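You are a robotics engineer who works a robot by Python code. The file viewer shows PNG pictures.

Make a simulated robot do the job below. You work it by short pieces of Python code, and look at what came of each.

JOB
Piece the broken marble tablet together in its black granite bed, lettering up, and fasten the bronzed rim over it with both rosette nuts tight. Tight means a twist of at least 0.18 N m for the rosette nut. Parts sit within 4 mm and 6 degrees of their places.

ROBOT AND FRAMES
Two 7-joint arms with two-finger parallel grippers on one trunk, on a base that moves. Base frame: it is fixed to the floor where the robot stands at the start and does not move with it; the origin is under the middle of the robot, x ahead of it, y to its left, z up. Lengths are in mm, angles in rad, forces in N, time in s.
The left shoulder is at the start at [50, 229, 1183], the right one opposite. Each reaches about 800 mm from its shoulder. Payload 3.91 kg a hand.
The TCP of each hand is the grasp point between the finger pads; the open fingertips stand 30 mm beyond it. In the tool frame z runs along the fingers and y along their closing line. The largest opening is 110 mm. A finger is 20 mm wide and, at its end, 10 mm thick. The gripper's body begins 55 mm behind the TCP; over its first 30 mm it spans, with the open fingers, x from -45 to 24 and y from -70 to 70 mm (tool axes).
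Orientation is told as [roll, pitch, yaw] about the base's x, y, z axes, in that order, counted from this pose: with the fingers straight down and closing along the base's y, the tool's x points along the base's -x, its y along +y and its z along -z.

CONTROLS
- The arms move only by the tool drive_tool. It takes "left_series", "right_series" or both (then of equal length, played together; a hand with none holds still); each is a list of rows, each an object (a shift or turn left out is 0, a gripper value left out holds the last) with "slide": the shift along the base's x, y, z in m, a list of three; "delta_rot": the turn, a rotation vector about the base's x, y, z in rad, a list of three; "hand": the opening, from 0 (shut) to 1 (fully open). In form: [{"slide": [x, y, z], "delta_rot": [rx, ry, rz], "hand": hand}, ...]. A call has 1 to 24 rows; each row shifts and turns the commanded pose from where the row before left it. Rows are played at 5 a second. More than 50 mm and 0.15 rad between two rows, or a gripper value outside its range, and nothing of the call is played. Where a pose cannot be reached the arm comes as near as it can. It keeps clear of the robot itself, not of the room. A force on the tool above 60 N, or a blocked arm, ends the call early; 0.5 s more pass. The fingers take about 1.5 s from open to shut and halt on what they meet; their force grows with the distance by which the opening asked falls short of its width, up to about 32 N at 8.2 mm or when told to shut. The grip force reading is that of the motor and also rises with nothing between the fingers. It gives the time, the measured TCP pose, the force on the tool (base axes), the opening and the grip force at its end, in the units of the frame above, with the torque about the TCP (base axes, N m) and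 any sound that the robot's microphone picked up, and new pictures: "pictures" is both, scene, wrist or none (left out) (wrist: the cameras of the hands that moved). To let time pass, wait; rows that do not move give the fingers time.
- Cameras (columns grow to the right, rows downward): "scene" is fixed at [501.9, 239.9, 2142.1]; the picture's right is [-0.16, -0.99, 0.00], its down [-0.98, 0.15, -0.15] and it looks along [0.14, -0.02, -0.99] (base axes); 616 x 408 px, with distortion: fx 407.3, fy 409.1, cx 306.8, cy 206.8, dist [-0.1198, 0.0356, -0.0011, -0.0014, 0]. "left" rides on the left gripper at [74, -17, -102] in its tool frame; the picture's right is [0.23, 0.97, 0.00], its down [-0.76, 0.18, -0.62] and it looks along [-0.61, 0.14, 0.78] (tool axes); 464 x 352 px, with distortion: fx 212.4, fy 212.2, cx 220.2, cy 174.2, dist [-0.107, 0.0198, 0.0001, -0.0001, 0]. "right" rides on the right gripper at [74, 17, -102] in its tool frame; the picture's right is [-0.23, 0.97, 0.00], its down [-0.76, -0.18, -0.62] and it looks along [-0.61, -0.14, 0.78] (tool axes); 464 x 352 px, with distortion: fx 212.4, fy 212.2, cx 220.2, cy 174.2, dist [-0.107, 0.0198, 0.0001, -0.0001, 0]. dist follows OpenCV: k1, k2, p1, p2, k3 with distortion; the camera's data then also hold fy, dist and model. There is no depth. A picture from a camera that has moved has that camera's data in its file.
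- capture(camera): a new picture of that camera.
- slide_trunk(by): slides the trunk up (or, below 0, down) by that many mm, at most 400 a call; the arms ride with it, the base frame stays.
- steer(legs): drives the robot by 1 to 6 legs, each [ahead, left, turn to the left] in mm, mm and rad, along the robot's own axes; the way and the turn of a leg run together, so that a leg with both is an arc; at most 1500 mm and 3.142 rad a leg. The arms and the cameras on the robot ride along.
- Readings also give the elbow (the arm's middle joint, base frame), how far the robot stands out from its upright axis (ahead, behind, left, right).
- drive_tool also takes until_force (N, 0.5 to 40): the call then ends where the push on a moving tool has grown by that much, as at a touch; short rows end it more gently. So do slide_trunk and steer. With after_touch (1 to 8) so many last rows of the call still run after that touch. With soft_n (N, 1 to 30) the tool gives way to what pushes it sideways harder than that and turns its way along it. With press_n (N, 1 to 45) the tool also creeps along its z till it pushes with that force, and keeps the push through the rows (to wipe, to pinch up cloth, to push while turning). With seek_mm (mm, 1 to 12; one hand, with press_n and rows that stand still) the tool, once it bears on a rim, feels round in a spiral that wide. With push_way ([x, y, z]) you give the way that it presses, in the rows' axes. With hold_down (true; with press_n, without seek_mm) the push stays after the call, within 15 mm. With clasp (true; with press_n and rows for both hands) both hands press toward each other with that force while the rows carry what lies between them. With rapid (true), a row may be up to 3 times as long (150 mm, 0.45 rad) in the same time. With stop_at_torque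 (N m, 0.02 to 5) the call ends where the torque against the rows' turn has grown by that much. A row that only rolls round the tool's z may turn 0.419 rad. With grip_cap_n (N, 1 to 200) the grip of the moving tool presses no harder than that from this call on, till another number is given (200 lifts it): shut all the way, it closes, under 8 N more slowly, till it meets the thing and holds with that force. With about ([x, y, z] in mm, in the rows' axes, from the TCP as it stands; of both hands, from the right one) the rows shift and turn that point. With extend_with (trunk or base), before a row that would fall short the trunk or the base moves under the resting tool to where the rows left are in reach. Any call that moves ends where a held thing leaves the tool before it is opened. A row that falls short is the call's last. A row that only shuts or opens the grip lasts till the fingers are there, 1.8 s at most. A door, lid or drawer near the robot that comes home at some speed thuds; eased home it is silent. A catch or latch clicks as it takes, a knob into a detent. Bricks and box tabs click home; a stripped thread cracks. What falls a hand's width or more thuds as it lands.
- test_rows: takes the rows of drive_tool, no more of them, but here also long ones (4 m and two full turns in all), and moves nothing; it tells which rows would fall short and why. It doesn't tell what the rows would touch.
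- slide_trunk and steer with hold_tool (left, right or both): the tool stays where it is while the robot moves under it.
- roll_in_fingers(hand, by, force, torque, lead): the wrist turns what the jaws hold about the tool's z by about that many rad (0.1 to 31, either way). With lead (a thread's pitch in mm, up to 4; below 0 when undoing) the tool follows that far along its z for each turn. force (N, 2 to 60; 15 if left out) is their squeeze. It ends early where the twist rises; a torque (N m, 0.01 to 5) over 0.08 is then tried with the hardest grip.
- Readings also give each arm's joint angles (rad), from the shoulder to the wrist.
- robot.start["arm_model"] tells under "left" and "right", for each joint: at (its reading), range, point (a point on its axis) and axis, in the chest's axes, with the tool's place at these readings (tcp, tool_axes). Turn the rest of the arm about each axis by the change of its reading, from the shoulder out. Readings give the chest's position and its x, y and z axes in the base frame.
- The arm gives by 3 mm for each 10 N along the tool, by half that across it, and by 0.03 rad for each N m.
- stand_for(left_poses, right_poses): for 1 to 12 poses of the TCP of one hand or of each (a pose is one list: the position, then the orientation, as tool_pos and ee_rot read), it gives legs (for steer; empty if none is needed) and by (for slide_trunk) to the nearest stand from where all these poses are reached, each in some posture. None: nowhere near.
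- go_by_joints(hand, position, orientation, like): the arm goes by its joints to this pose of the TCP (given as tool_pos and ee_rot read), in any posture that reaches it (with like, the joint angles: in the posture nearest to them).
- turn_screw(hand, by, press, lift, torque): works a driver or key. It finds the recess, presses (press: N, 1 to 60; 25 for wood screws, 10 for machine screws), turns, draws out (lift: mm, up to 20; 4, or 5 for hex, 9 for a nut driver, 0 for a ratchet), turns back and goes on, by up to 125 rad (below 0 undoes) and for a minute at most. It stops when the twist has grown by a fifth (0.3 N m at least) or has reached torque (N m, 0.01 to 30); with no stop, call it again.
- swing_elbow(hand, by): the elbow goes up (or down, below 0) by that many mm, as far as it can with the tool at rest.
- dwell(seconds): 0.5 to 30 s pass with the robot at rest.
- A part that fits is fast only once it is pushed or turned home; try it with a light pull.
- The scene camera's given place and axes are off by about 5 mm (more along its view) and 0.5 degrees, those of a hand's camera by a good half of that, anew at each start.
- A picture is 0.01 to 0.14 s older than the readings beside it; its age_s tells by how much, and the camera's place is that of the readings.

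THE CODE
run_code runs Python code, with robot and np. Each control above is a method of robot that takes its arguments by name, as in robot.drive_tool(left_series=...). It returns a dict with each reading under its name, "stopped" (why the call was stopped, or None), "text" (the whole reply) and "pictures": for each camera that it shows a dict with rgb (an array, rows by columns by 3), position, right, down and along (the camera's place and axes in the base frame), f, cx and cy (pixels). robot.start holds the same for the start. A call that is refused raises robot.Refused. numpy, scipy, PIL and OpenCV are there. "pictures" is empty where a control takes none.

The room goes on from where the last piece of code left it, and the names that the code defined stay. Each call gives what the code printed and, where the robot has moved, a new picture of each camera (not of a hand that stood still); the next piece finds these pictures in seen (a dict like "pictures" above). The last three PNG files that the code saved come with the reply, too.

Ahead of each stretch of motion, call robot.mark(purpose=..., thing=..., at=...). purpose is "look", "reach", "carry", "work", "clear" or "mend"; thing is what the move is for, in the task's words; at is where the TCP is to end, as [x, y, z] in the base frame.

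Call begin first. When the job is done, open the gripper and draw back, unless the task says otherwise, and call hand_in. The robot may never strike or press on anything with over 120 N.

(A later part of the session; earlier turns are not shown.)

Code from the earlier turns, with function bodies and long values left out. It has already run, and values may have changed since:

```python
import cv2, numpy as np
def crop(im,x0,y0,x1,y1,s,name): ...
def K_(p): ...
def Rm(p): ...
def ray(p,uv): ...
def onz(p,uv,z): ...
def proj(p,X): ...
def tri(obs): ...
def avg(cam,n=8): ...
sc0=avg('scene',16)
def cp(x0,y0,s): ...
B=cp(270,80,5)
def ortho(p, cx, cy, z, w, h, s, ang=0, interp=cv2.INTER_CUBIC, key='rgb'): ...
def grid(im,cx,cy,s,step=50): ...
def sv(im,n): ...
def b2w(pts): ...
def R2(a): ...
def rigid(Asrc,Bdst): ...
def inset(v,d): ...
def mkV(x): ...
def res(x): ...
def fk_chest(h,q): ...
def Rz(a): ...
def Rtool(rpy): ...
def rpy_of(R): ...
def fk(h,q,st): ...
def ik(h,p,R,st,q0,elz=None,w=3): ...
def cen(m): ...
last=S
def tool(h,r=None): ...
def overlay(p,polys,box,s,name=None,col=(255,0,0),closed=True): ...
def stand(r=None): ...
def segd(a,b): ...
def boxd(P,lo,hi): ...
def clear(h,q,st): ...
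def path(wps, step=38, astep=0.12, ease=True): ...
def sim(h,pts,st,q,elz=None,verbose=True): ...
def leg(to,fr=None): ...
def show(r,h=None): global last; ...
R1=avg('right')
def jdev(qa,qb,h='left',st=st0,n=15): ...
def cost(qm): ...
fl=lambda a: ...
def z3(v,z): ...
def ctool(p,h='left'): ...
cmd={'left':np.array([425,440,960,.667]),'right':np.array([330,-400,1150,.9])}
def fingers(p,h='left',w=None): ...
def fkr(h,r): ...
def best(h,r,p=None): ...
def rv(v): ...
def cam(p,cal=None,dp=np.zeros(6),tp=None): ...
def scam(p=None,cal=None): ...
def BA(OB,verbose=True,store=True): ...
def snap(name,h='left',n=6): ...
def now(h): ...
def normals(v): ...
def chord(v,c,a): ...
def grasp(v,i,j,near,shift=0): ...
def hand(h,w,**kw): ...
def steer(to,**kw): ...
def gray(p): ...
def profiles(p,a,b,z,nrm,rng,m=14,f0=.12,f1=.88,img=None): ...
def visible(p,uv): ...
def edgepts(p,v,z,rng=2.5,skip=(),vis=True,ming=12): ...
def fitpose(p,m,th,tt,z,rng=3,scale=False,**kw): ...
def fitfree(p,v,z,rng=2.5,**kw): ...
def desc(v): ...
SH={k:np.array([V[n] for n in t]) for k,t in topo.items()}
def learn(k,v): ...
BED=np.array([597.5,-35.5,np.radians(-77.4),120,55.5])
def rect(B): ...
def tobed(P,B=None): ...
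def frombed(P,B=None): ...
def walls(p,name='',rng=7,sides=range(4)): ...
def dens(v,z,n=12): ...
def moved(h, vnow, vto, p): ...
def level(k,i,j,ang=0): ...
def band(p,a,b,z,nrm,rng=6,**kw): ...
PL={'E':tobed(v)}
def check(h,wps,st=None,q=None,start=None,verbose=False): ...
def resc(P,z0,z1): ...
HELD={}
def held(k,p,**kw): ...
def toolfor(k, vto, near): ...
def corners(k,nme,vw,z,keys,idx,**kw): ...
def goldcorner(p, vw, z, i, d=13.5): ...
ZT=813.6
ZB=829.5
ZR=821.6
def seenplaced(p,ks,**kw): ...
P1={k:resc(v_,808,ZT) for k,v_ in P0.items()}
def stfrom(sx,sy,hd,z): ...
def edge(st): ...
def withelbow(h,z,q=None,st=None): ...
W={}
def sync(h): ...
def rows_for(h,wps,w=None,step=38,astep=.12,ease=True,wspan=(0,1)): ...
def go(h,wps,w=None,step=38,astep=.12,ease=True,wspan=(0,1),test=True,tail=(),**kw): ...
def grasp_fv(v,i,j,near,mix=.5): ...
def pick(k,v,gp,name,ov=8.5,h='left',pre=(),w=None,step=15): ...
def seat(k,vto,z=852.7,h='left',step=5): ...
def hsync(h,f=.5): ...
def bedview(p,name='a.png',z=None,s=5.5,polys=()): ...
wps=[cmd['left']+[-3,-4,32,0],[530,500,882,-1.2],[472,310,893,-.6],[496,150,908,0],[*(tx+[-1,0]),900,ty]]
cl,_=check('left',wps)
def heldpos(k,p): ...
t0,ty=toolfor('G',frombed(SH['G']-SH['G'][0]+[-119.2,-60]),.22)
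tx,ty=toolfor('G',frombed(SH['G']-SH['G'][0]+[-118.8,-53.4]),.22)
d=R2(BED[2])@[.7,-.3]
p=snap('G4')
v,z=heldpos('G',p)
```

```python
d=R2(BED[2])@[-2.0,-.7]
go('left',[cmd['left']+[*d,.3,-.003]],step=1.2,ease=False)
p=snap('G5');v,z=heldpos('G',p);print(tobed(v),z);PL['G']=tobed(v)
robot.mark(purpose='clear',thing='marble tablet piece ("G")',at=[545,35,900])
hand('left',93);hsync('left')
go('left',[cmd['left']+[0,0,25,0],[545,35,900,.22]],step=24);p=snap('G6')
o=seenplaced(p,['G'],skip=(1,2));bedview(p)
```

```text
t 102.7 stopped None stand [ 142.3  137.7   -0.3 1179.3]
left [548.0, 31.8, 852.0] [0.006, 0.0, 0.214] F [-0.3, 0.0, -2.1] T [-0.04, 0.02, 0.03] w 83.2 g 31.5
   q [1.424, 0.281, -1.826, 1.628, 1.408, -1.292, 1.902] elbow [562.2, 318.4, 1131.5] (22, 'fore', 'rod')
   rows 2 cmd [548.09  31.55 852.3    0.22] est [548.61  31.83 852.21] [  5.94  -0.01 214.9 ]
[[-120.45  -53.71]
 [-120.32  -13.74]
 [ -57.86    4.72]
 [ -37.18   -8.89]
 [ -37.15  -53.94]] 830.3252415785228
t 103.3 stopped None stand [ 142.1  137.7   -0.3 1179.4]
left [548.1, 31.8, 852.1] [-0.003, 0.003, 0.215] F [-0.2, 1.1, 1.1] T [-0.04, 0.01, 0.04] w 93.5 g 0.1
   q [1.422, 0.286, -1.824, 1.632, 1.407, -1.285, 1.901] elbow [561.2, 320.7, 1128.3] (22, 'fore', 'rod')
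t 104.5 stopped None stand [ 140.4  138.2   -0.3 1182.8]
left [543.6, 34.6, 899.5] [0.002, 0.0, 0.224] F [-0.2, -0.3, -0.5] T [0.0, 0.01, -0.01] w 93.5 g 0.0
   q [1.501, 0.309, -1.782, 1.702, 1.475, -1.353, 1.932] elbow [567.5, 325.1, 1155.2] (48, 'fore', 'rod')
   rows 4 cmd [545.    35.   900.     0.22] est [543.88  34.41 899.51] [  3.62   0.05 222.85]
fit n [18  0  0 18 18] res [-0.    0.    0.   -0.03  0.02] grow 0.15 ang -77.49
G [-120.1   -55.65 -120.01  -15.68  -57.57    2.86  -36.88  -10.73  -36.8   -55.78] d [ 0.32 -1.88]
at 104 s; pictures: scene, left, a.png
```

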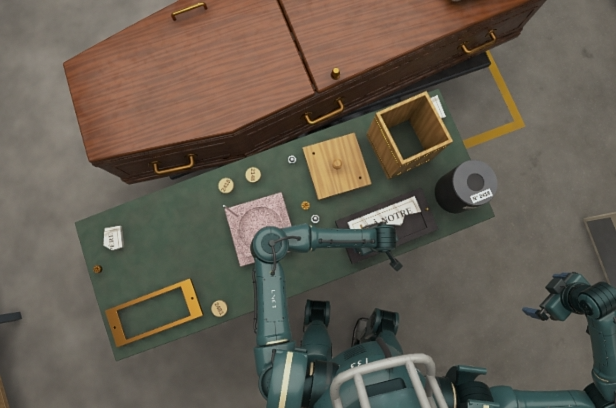

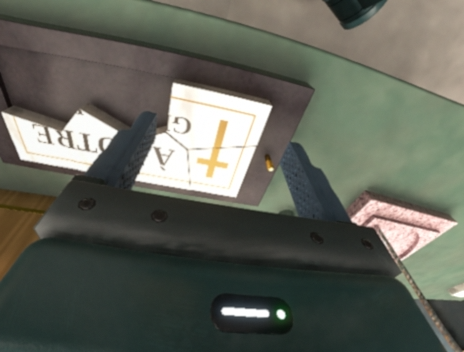

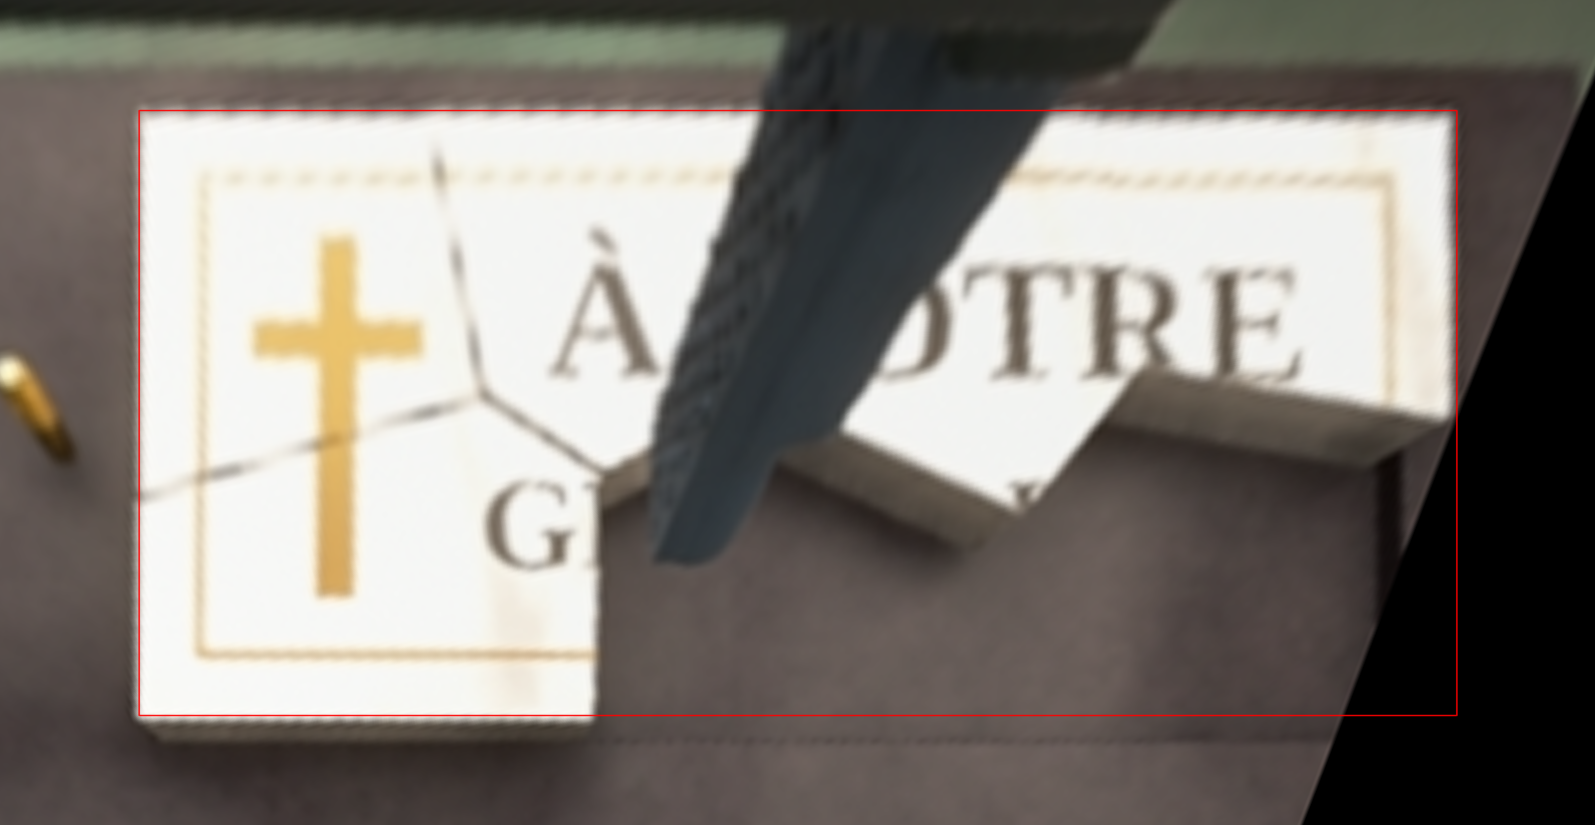

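```python
PL['G']=o['G']+[.3,.6]
print('knee',tri([(R1,(303,55)),(sc0,(413,333))]))
hsync('left')
gp=grasp(P1['ERT'],0,2,1.64,0);print(gp)
g,yw,_=gp
wps=[[496,150,908,.3],[470,310,900,.6],[530,510,890,1.1],[g[0]-24,g[1]-188,875,yw]]
cl,q=check('left',wps);assert cl>28
robot.mark(purpose='reach',thing='marble tablet piece ("PERE")',at=[*fl(g),835])
go('left',wps,step=44,w=96)
steer([165,326,-.3]);sync('left');p=snap('P1')
th,tt=fitpose(p,SH['ERT'],*rigid(SH['ERT'],P1['ERT']),ZT,rng=4);W['ERT']=fitfree(p,SH['ERT']@R2(th).T+tt,ZT);desc(W['ERT'])
overlay(p,[dens(W['ERT'],ZT)],(60,0,400,225),4.6,'a.png');
```

```text
knee (array([ 173.44, -149.12,  449.56]), [2.1643849446074968, 1.7027110462173978])
(array([687.93, 871.45]), np.float64(1.6427497190129485), np.float64(76.92697811215751))
worst (37, 'hand', 'rod', array([470.5, 325.3, 899.3,   0.6])) ikerr 0.1 margin 0.03 end q [ 1.54  1.49 -1.98  1.08  1.79 -1.19  1.49] elbow [ 390.12  622.09 1173.4 ]
t 108.7 stopped None stand [ 140.4  138.2   -0.3 1182.4]
left [663.8, 684.2, 874.9] [-0.002, -0.002, 1.643] F [0.5, -0.2, 0.6] T [0.03, -0.01, -0.02] w 96.1 g 0.0
   q [1.55, 1.484, -1.99, 1.075, 1.787, -1.185, 1.491] elbow [388.7, 622.3, 1171.7] (145, 'hand', 'rod')
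   rows 19 cmd [663.93 683.45 875.     1.64] est [663.54 684.41 874.76] [  -1.09   -1.77 1642.87]
t 111.0 stopped None stand [ 166.   325.3   -0.3 1182.8]
left [685.6, 874.0, 875.8] [-0.004, -0.001, 1.645] F [0.6, 0.6, -0.7] T [-0.01, 0.0, -0.01] w 96.1 g 0.1
   q [1.55, 1.485, -1.988, 1.075, 1.785, -1.183, 1.491] elbow [413.8, 808.5, 1173.0] (331, 'hand', 'rod')
right [364.6, -152.4, 1148.8] [0.002, 0.001, 0.603] F [0.3, 0.9, 0.3] T [-0.01, 0.01, -0.03] w 110.2 g 0.1
   q [2.178, 1.463, -1.67, 1.997, 1.855, -1.998, -0.304] elbow [102.3, -215.9, 1212.4] (223, 'hand', 'urn')
base [168.2, 323.6, -0.302] cmd {'left': array([688.99, 871.07, 875.  ,   1.64]), 'right': array([ 363.13, -155.24, 1149.63,    0.6 ])}
fit n [18 18 18 16 18] res [ 0.02  0.01 -1.11  0.08 -0.26] grow 0.74 ang 1.14
len [57.98 72.16 41.19 34.71 56.82] ang [ 99.94  90.11  97.53 133.71 118.7 ]
at 111 s; pictures: scene, right, left, a.png
```

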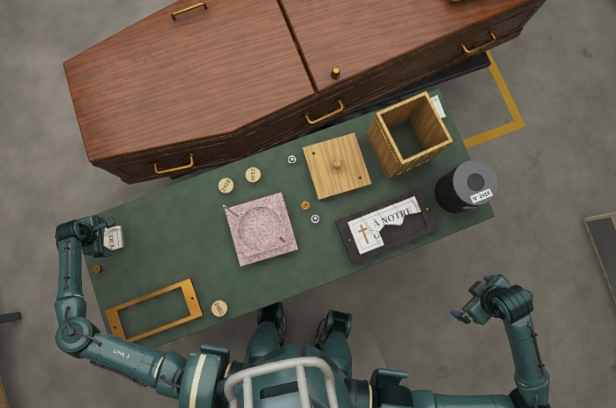

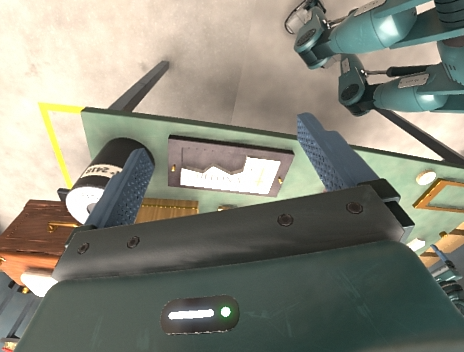

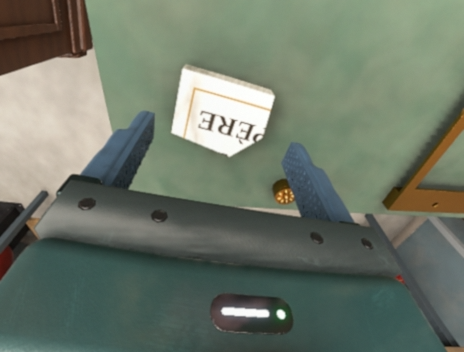

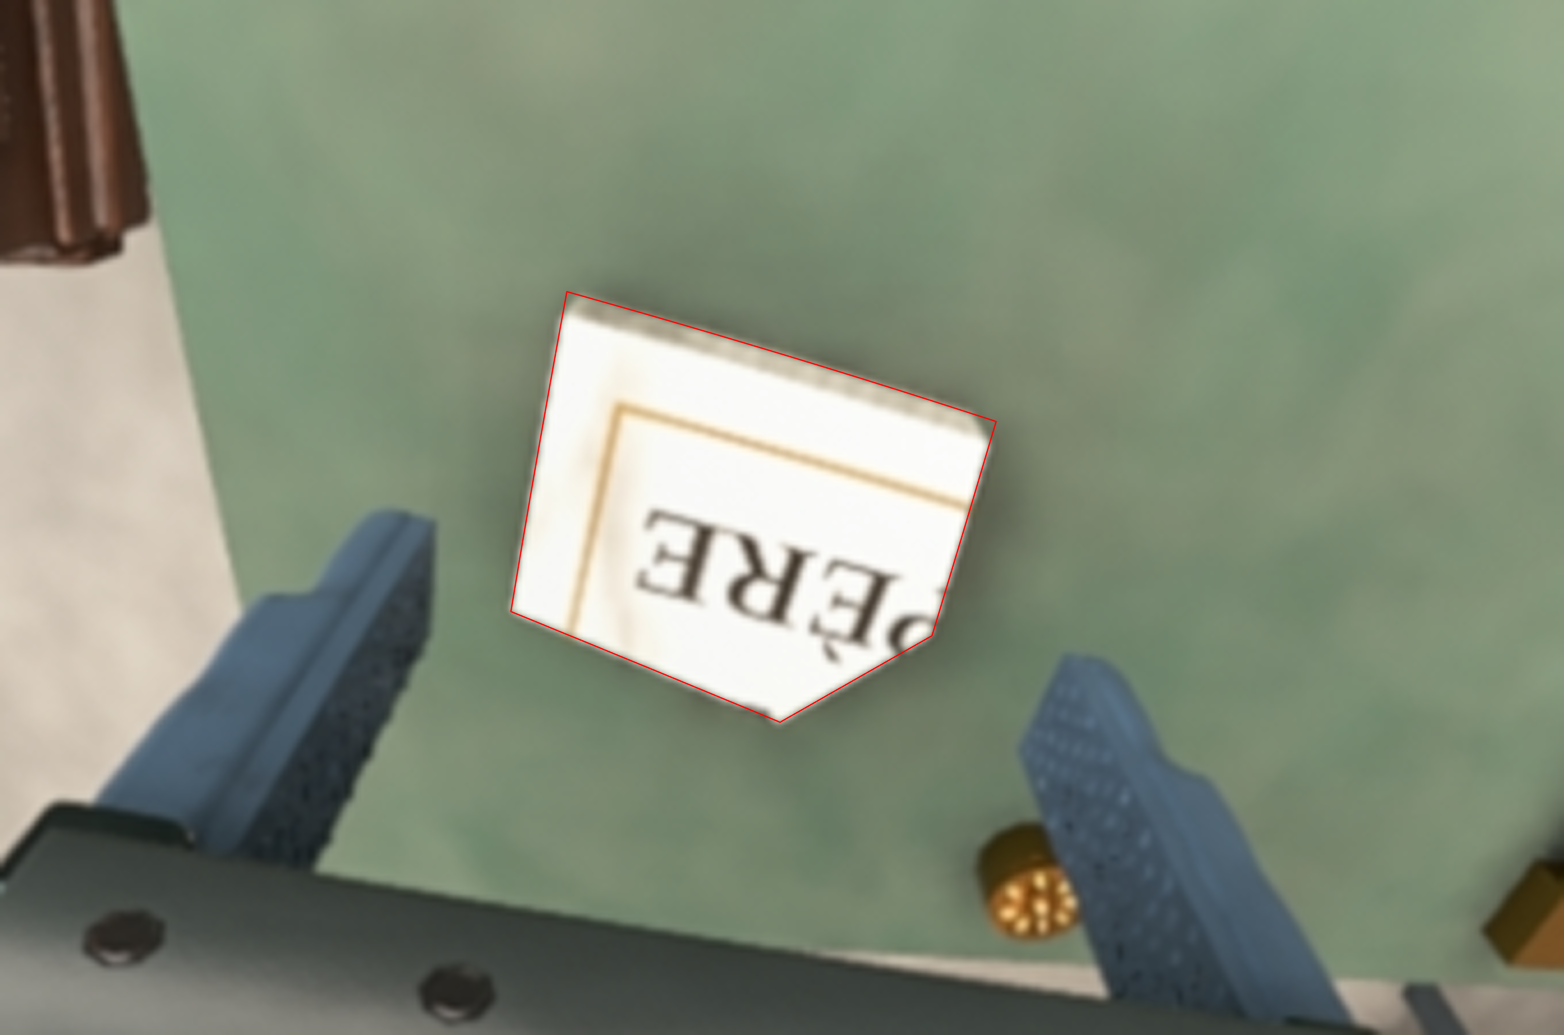

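```python
def shiftedge(v,i,d):
    n=normals(v);c=(n*v).sum(1);c[i]+=d
    return np.array([np.linalg.solve(np.array([n[j-1],n[j]]),[c[j-1],c[j]]) for j in range(len(v))])
W['ERT']=fitfree(p,shiftedge(W['ERT'],1,-3.8),ZT,rng=1.5);desc(W['ERT']);learn('ERT',W['ERT']);level('ERT',2,1)
gp=grasp(W['ERT'],0,2,1.64,6.5)
p=pick('ERT',W['ERT'],gp,'marble tablet piece ("PERE")',ov=9)
```

```text
len [54.64 72.67 37.71 34.72 56.79] ang [ 99.98  89.99  97.59 133.73 118.71]
grasp [688.42 865.92] 1.6581914857852715 75.51830870724334
t 112.3 stopped None stand [ 166.   325.8   -0.3 1181. ]
left [688.9, 866.0, 832.4] [-0.003, -0.002, 1.657] F [-0.4, -0.4, 0.0] T [-0.02, 0.01, 0.01] w 96.1 g 0.1
   q [1.426, 1.412, -2.019, 1.023, 1.883, -1.058, 1.485] elbow [429.9, 802.3, 1164.5] (322, 'hand', 'rod')
   rows 5 cmd [688.42 865.92 834.6    1.66] est [688.85 866.26 832.36] [  -3.7    -2.68 1656.58]
t 113.4 stopped None stand [ 166.   325.8   -0.3 1181. ]
left [688.9, 866.0, 832.6] [-0.003, -0.002, 1.657] F [0.7, 0.4, 0.1] T [-0.02, 0.0, 0.0] w 76.1 g 31.5
   q [1.426, 1.412, -2.019, 1.023, 1.883, -1.058, 1.485] elbow [429.9, 802.3, 1164.5] (322, 'hand', 'rod')
fit n [ 2 18  0 16 18] res [-0.03 -0.01  0.   -0.02  0.  ] grow -1.17 ang 1.2
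shift [ 0.89 -0.87]
at 113 s; pictures: scene, left, a.png
```

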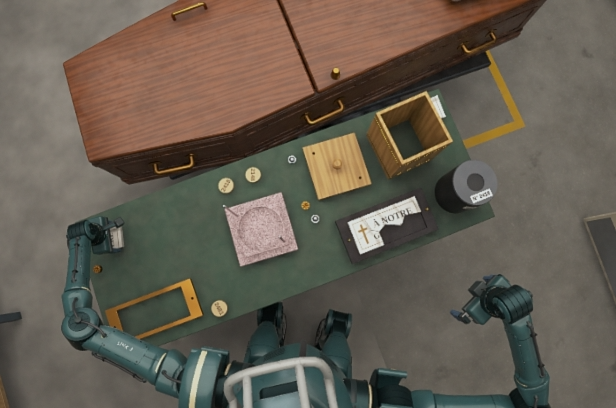

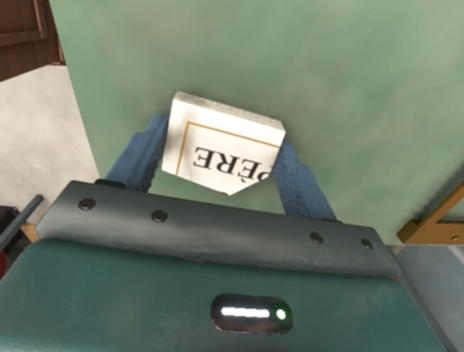

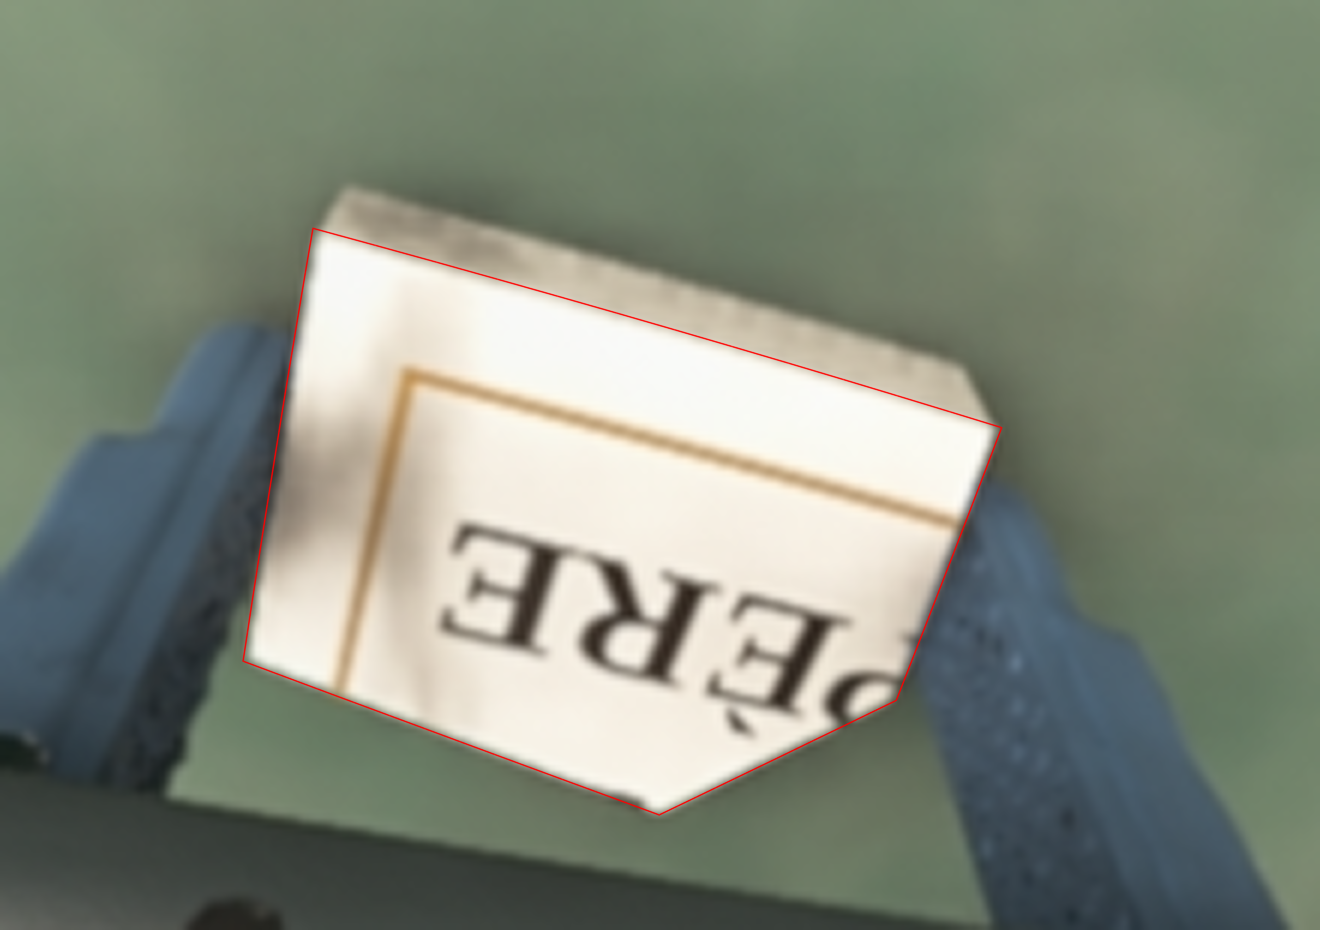

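```python
th,tt=fitpose(p,SH['ERT'],*rigid(SH['ERT'],W['ERT']),ZT,scale=True);m=SH['ERT'];SH['ERT']=(m-m.mean(0))*.992+m.mean(0)
t,R=p['tp'];th,tt=fitpose(p,SH['ERT'],th,tt,ZT-.5,scale=True);HELD['ERT']=(z3(SH['ERT']@R2(th).T+tt,ZT-.5)-t)@R
hsync('left');tx,ty=toolfor('ERT',frombed(SH['ERT']-SH['ERT'][1]+[118.7,-60.5]),.28);print(tx,ty)
st=np.array([130,75,-.3,1182]);q=np.array(last['left_joint angles']);P_=fk('left',q,st)[0];print(P_,clear('left',q,st))
wps=[[P_[0]-25,P_[1]-5,868,1.55],[520,520,886,.9],[472,310,893,.35],[496,150,905,ty],[*(tx+[-12,30]),895,ty],[*tx,872,ty]]
cl,_=check('left',wps,st,q,np.r_[P_+[0,0,8],1.657]);assert cl>25
robot.mark(purpose='carry',thing='marble tablet piece ("PERE")',at=[*fl(tx+[5,1]),852])
go('left',[cmd['left']+[0,0,8,0]],step=8)
steer(st[:3]);p=snap('P2');held('ERT',p);
```

```text
fit n [ 2 18  0 16 18] res [-0.03 -0.01  0.   -0.02  0.  ] grow -1.17 ang 1.2
fit n [ 1 18  0 16 18] res [-0.02  0.    0.   -0.01  0.01] grow 0.04 ang 1.18
[ 578.86 -124.75] 0.285014608535406
[655.84 612.8  832.82] (76, 'hand', 'rod')
worst (45, 'up', 'rod', array([532.1,   9.7, 902.5,   0.3])) ikerr 0.1 margin 0.07 end q [ 1.39 -0.02 -1.71  1.13  1.46 -1.37  1.75] elbow [ 528.49  165.44 1123.  ]
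t 114.5 stopped None stand [ 166.1  325.9   -0.3 1181. ]
left [689.9, 866.5, 843.2] [-0.003, -0.003, 1.654] F [1.1, 0.1, -2.0] T [0.01, 0.01, 0.01] w 76.1 g 31.8
   q [1.45, 1.429, -2.005, 1.044, 1.854, -1.084, 1.497] elbow [428.6, 803.6, 1167.3] (322, 'hand', 'rod')
   rows 3 cmd [688.66 866.09 841.54   1.66] est [689.75 866.2  842.04] [  -3.67   -2.49 1654.01]
t 117.3 stopped None stand [ 132.2    80.2    -0.29 1182.5 ]
left [654.2, 619.6, 841.9] [-0.005, 0.0, 1.657] F [0.2, -0.8, -2.7] T [-0.05, 0.04, 0.0] w 76.1 g 32.1
   q [1.447, 1.428, -2.005, 1.04, 1.857, -1.084, 1.496] elbow [391.3, 561.4, 1167.8] (87, 'hand', 'rod')
right [332.4, -398.4, 1150.3] [0.001, 0.002, 0.604] F [-0.2, 0.8, 1.2] T [-0.02, -0.02, 0.04] w 110.2 g 0.1
   q [2.178, 1.463, -1.67, 1.997, 1.857, -1.998, -0.304] elbow [70.9, -460.5, 1210.3] (257, 'hand', 'urn')
base [129.1, 80.4, -0.291] cmd {'left': array([648.79, 626.1 , 841.54,   1.67]), 'right': array([ 334.52, -398.75, 1149.63,    0.61])}
fit n [ 1 18  0 16 18] res [ 0.03 -0.    0.   -0.    0.02] grow -0.05 ang 1.19
slip [0.01 0.  ] top z 822.27
at 117 s; pictures: scene, right, left
```

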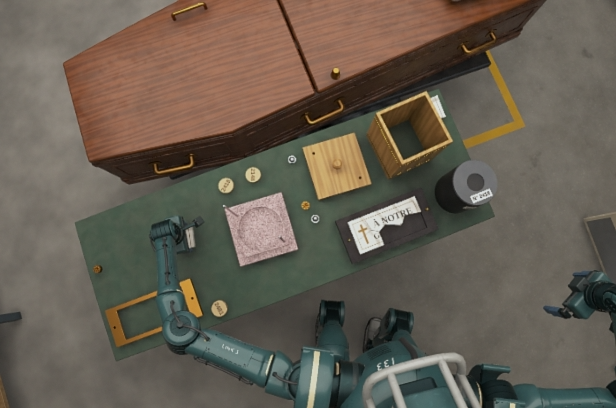

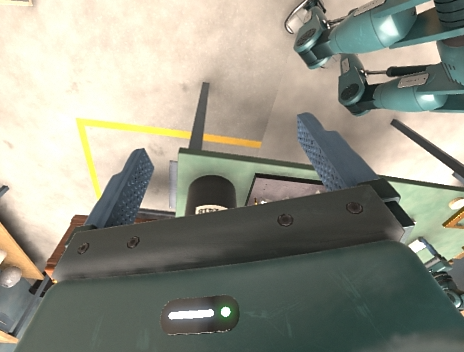

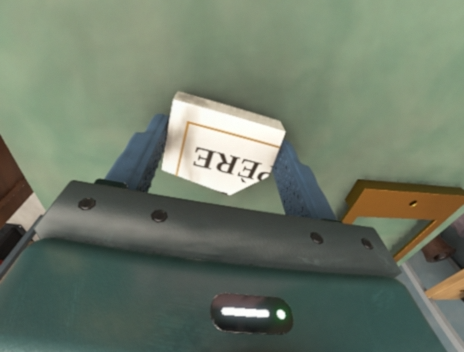

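```python
sync('left');c0=cmd['left']
wps=[c0+[-22,-6,27,-.08],[520,520,886,.9],[472,310,893,.35],[496,150,905,ty],[*(tx+[-12,30]),895,ty],[*tx,872,ty]]
cl,_=check('left',wps);assert cl>25
go('left',wps,step=39);p=snap('P3');v,z=heldpos('ERT',p);print(tobed(v),z);walls(p,sides=(1,))
overlay(p,[dens(v,z),dens(rect(BED),ZR)]+[dens(frombed(a),ZB) for a in PL.values()],(60,0,400,225),4.6,'a.png');
```

```text
worst (44, 'up', 'rod', array([531.8,  10.5, 902.5,   0.3])) ikerr 0.1 margin 0.07 end q [ 1.38 -0.05 -1.71  1.1   1.46 -1.38  1.74] elbow [ 525.9   165.09 1122.48]
Traceback (most recent call last):
  File "code61", line 5, in <module>
    go('left',wps,step=39);p=snap('P3');v,z=heldpos('ERT',p);print(tobed(v),z);walls(p,sides=(1,))
    ~~^^^^^^^^^^^^^^^^^^^^
  File "code44", line 15, in go
    assert len(rows)<=24,len(rows)
           ^^^^^^^^^^^^^
AssertionError: 26
at 117 s; pictures: none, as the robot has not moved
```

```python
go('left',wps,step=43);p=snap('P3');v,z=heldpos('ERT',p);print(tobed(v),z);walls(p,sides=(1,))
overlay(p,[dens(v,z),dens(rect(BED),ZR)]+[dens(frombed(a),ZB) for a in PL.values()],(60,0,400,225),4.6,'a.png');
```

```text
Traceback (most recent call last):
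  File "code62", line 2, in <module>
    go('left',wps,step=43);p=snap('P3');v,z=heldpos('ERT',p);print(tobed(v),z);walls(p,sides=(1,))
    ~~^^^^^^^^^^^^^^^^^^^^
  File "code44", line 15, in go
    assert len(rows)<=24,len(rows)
           ^^^^^^^^^^^^^
AssertionError: 25
at 117 s; pictures: none, as the robot has not moved
```

```python
print(len(rows_for('left',wps,step=42,astep=.14)[0]))
go('left',wps,step=42,astep=.14);p=snap('P3');v,z=heldpos('ERT',p);print(tobed(v),z);walls(p,sides=(1,))
overlay(p,[dens(v,z),dens(rect(BED),ZR)]+[dens(frombed(a),ZB) for a in PL.values()],(60,0,400,225),4.6,'a.png');
```

```text
24
t 122.6 stopped None stand [ 132.8    77.6    -0.29 1182.3 ]
left [578.9, -124.5, 872.2] [-0.001, -0.003, 0.284] F [-0.8, -0.1, -1.9] T [-0.01, 0.0, -0.01] w 76.1 g 31.9
   q [1.393, -0.038, -1.717, 1.114, 1.468, -1.367, 1.752] elbow [527.7, 167.6, 1125.0] (45, 'hand', 'urn')
   rows 24 cmd [ 578.86 -124.75  872.      0.29] est [ 578.97 -124.86  872.46] [ -1.7   -2.76 284.31]
[[118.87  -6.19]
 [118.84 -60.39]
 [ 46.76 -60.34]
 [ 41.85 -23.26]
 [ 63.39   3.61]] 853.0927183314107
at 123 s; pictures: scene, left, a.png
```

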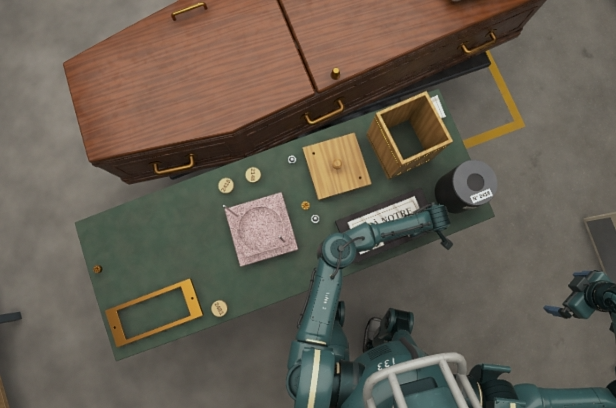

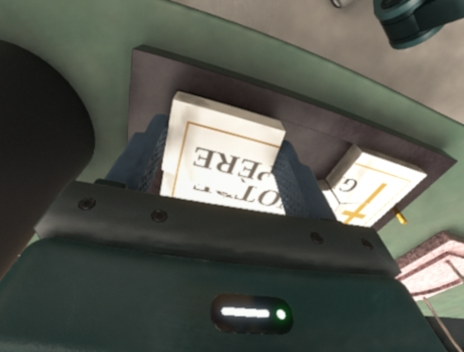

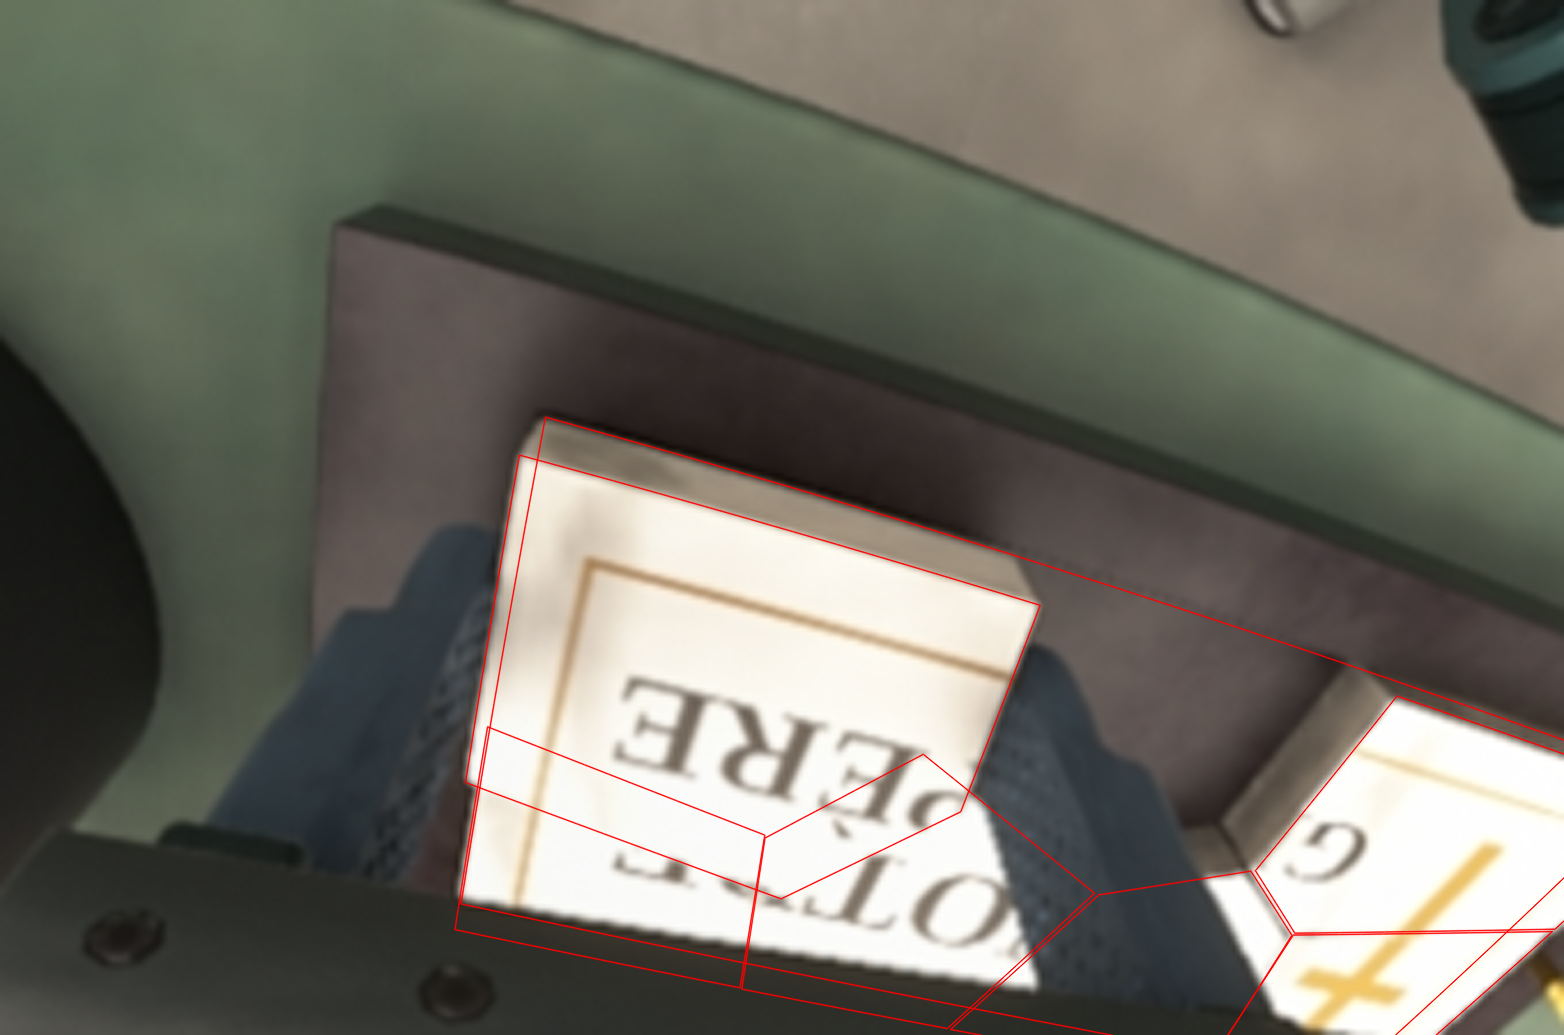

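```python
hsync('left');t0,ty=toolfor('ERT',frombed(SH['ERT']-SH['ERT'][1]+[118.7,-60]),.28);tx,ty=toolfor('ERT',frombed(SH['ERT']-SH['ERT'][1]+[118.5,-53.8]),.28)
go('left',[[*t0,864,ty],[*(t0*.8+tx*.2),860,ty],[*tx,859,ty]],step=6)
p=snap('P4');v,z=heldpos('ERT',p);print(tobed(v),z)
overlay(p,[],(60,0,400,225),4.6,'b.png');
vb=tobed(v);d=R2(BED[2])@np.clip([118.5-vb[:2,0].max(),-54-vb[1:3,1].min()],-.8,.8)*.6
go('left',[cmd['left']+[*d,-1.5,0],cmd['left']+[*d,-6.5,0]],step=3,until_force=6)
p=snap('P5');v,z=heldpos('ERT',p);print(tobed(v),z)
overlay(p,[],(60,0,400,225),4.6,'a.png');
```

```text
t 123.8 stopped None stand [ 132.7    77.5    -0.29 1182.3 ]
left [584.3, -122.8, 859.0] [-0.001, -0.001, 0.284] F [-0.8, -0.6, -2.0] T [0.0, 0.03, 0.0] w 76.1 g 31.8
   q [1.368, -0.044, -1.723, 1.072, 1.456, -1.347, 1.721] elbow [527.2, 163.2, 1119.0] (45, 'hand', 'urn')
   rows 5 cmd [ 585.36 -123.09  859.      0.29] est [ 584.99 -123.59  858.99] [ -2.01  -1.11 284.23]
[[118.95  -0.06]
 [118.92 -54.27]
 [ 46.84 -54.21]
 [ 41.93 -17.13]
 [ 63.47   9.73]] 839.6109100572652
t 125.0 stopped None stand [ 132.8    77.5    -0.29 1182.3 ]
left [585.4, -123.9, 853.7] [-0.003, -0.003, 0.284] F [-0.1, -2.0, -1.5] T [-0.02, 0.0, -0.04] w 76.1 g 31.8
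   q [1.356, -0.047, -1.726, 1.061, 1.449, -1.339, 1.717] elbow [525.0, 164.4, 1114.4] (45, 'hand', 'urn')
   rows 5 cmd [ 585.46 -122.79  852.5     0.29] est [ 585.57 -123.87  853.24] [ -3.08  -1.79 285.08]
[[119.35   0.48]
 [119.36 -53.72]
 [ 47.28 -53.72]
 [ 42.34 -16.65]
 [ 63.86  10.24]] 833.8594771536933
at 125 s; pictures: scene, left, b.png, a.png
```

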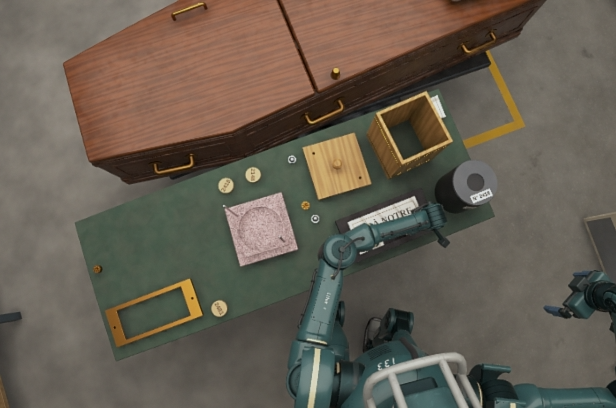

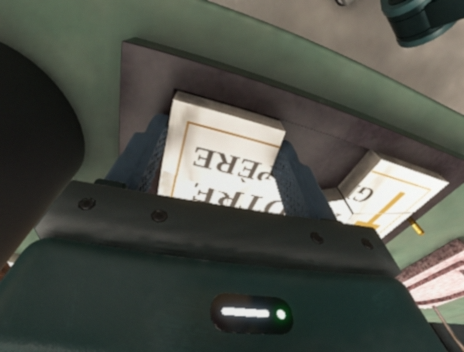

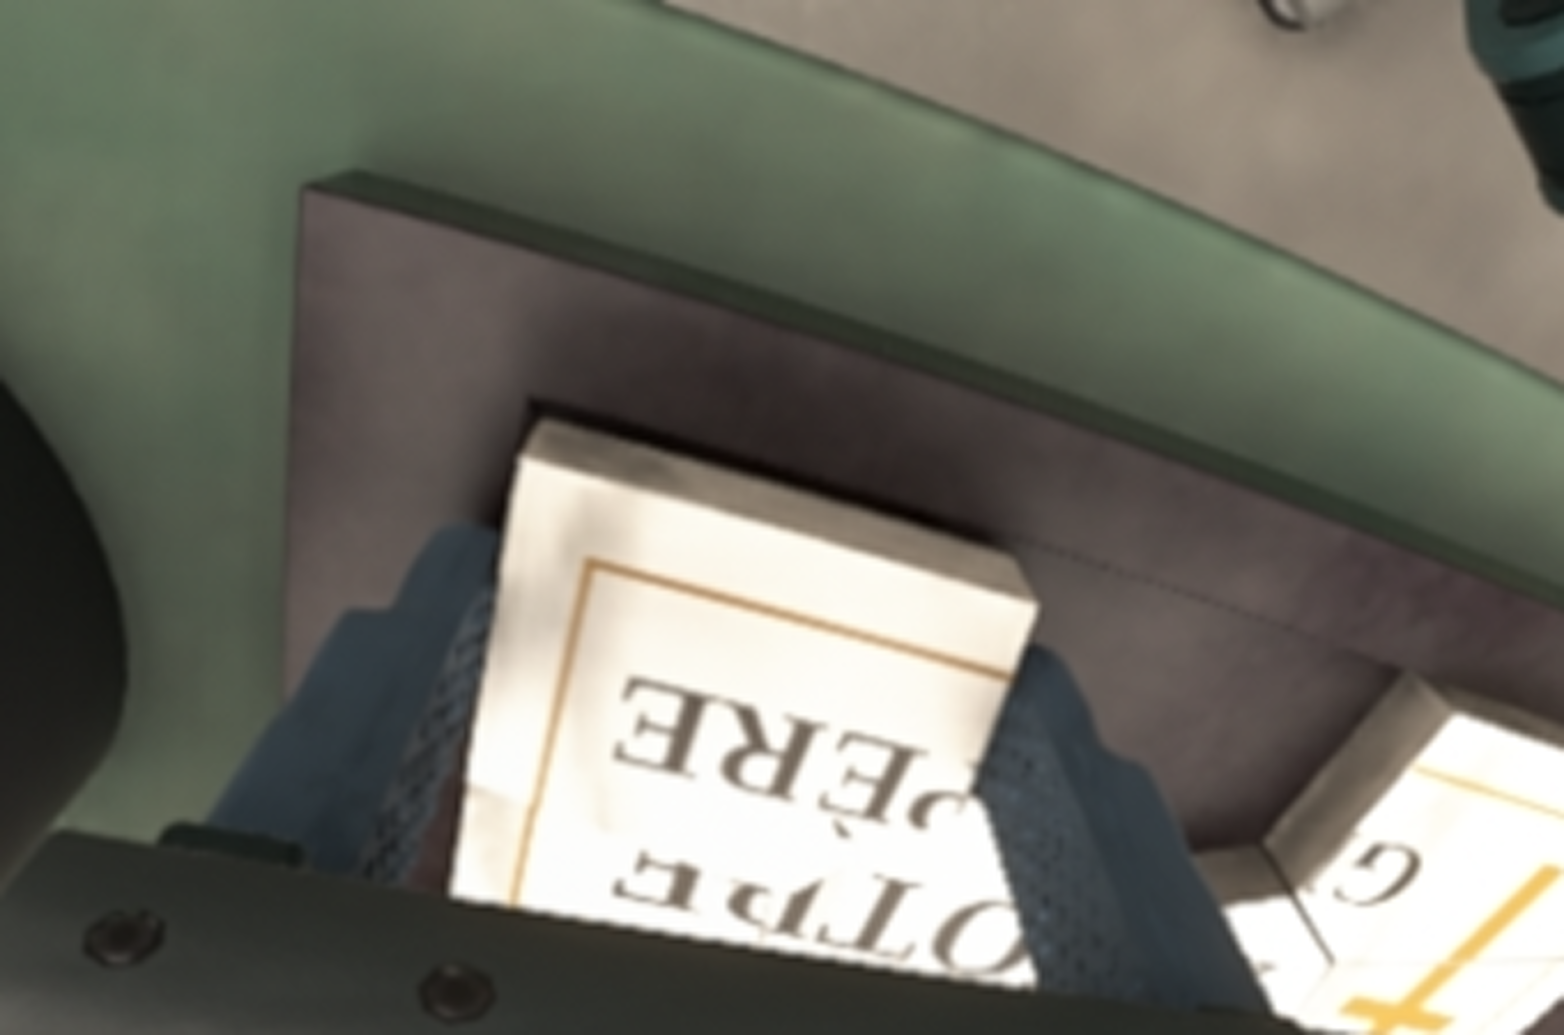

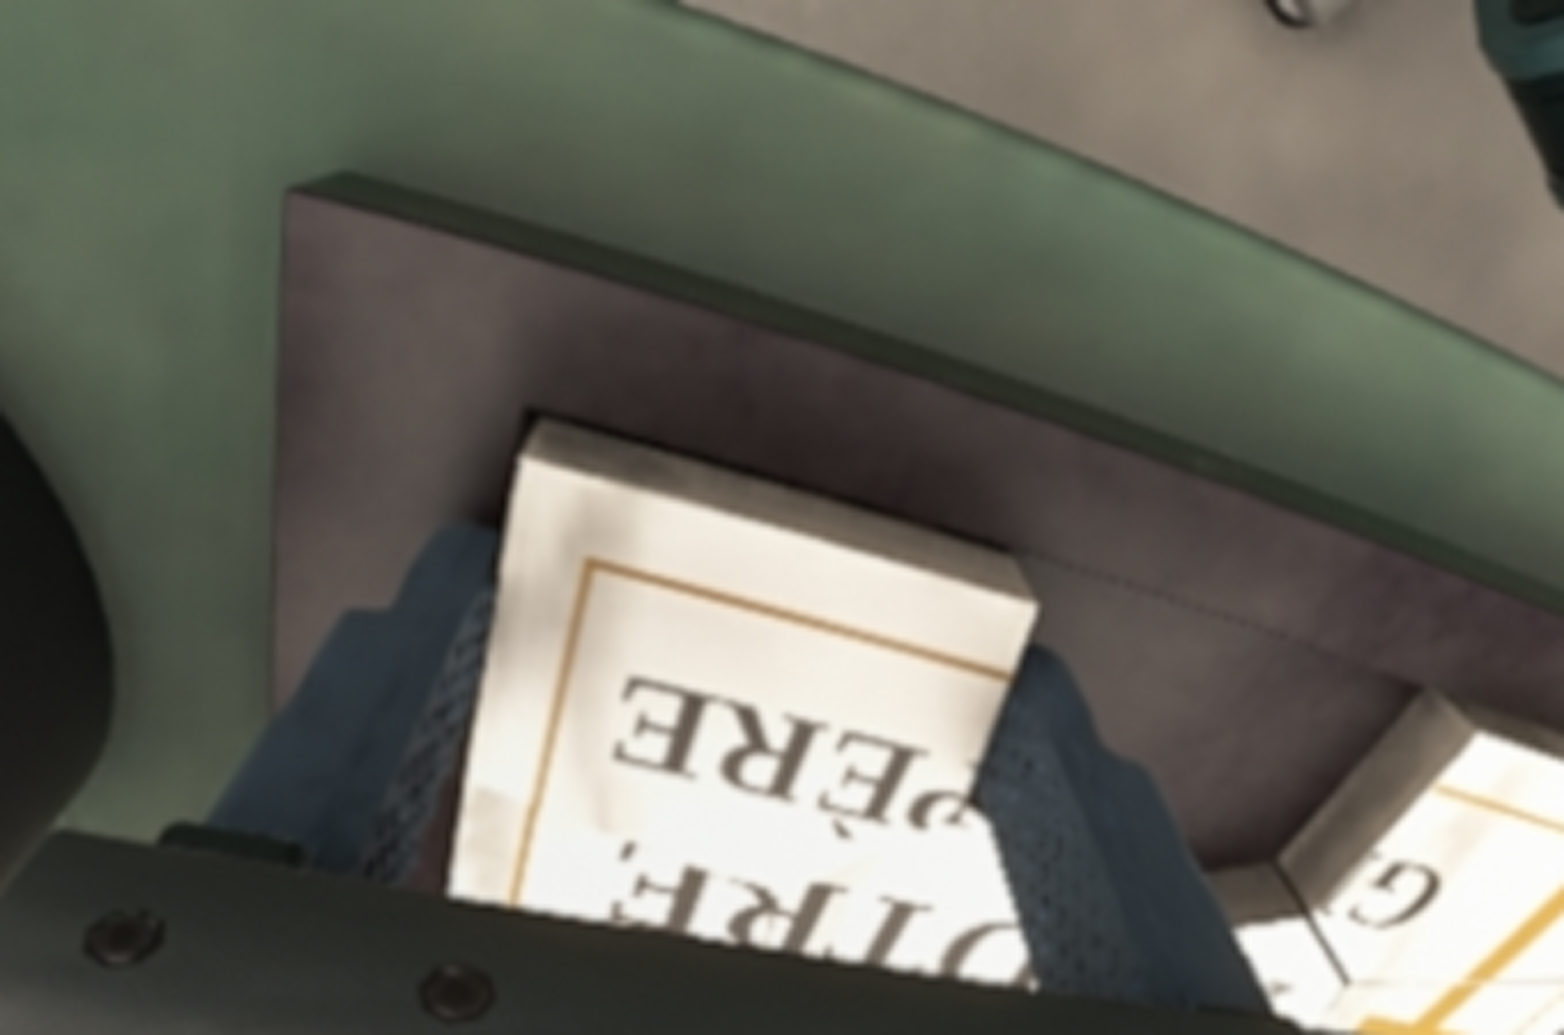

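```python
d=R2(BED[2])@[.7,-.4]
go('left',[cmd['left']+[*d,-1.2,0]],step=1,ease=False)
robot.mark(purpose='clear',thing='marble tablet piece ("PERE")',at=[560,-70,905])
hand('left',86);hsync('left')
go('left',[cmd['left']+[0,0,28,0],[560,-70,905,.15]],step=24,w=100,wspan=(.5,1));p=snap('P6')
PL['ERT']=tobed(v);o=seenplaced(p,['ERT'],skip=(3,4));o.update(seenplaced(p,['G'],skip=(1,2)));bedview(p)
e_=onz(scam(),[B(838,75),B(880,184)],ZT)[:,:2];print(e_)
th,tt=rigid(SH['RAND'][[4,0]],e_);P1['RAND']=SH['RAND']@R2(th).T+tt;print(P1['RAND'],grasp(P1['RAND'],0,3,1.7,0))
```

```text
t 125.5 stopped None stand [ 132.7    77.6    -0.29 1182.3 ]
left [585.7, -123.3, 852.8] [-0.003, -0.003, 0.284] F [-0.5, 0.7, 0.7] T [-0.04, -0.02, -0.04] w 76.1 g 32.2
   q [1.354, -0.049, -1.726, 1.058, 1.447, -1.337, 1.716] elbow [522.0, 162.2, 1113.3] (45, 'hand', 'urn')
   rows 2 cmd [ 585.22 -123.56  851.3     0.29] est [ 585.69 -123.97  852.24] [ -3.52  -2.2  284.97]
t 126.1 stopped None stand [ 132.5    77.7    -0.29 1182.3 ]
left [586.2, -123.6, 852.8] [-0.005, 0.007, 0.286] F [-0.7, 1.1, 3.2] T [-0.04, -0.04, 0.02] w 85.6 g 0.0
   q [1.351, -0.051, -1.723, 1.047, 1.452, -1.339, 1.707] elbow [523.0, 162.0, 1111.8] (44, 'hand', 'urn')
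t 127.8 stopped None stand [ 132.5    78.2    -0.29 1183.7 ]
left [560.1, -70.5, 904.6] [0.002, -0.005, 0.147] F [0.6, 0.6, 0.4] T [0.04, 0.0, 0.0] w 100.2 g 0.0
   q [1.459, 0.168, -1.707, 1.464, 1.471, -1.408, 1.754] elbow [548.3, 225.8, 1143.3] (68, 'up', 'rod')
   rows 6 cmd [560.   -70.   905.     0.15] est [560.46 -70.41 905.1 ] [  1.56  -5.19 148.05]
fit n [ 8 18 18  0  0] res [-0.02 -0.02 -0.01  0.    0.  ] grow 0.33 ang -77.2
ERT [118.61   1.18 118.82 -53.03  46.74 -53.28  41.67 -16.23  63.09  10.73] d [-0.65  0.55]
fit n [18  0  0 18 18] res [-0.    0.    0.    0.02  0.  ] grow 0.22 ang -77.38
G [-119.45  -54.11 -119.43  -14.14  -57.03    4.52  -36.31   -9.03  -36.15  -54.08] d [0.3  1.03]
[[1018.94 -295.11]
 [ 936.28 -307.73]]
[[ 935.51 -307.84]
 [ 928.74 -263.14]
 [ 955.38 -243.84]
 [1009.08 -257.78]
 [1019.71 -294.99]] (array([ 972.02, -276.56]), np.float64(1.785069924474147), np.float64(81.73963654005831))
at 128 s; pictures: scene, left, a.png
```

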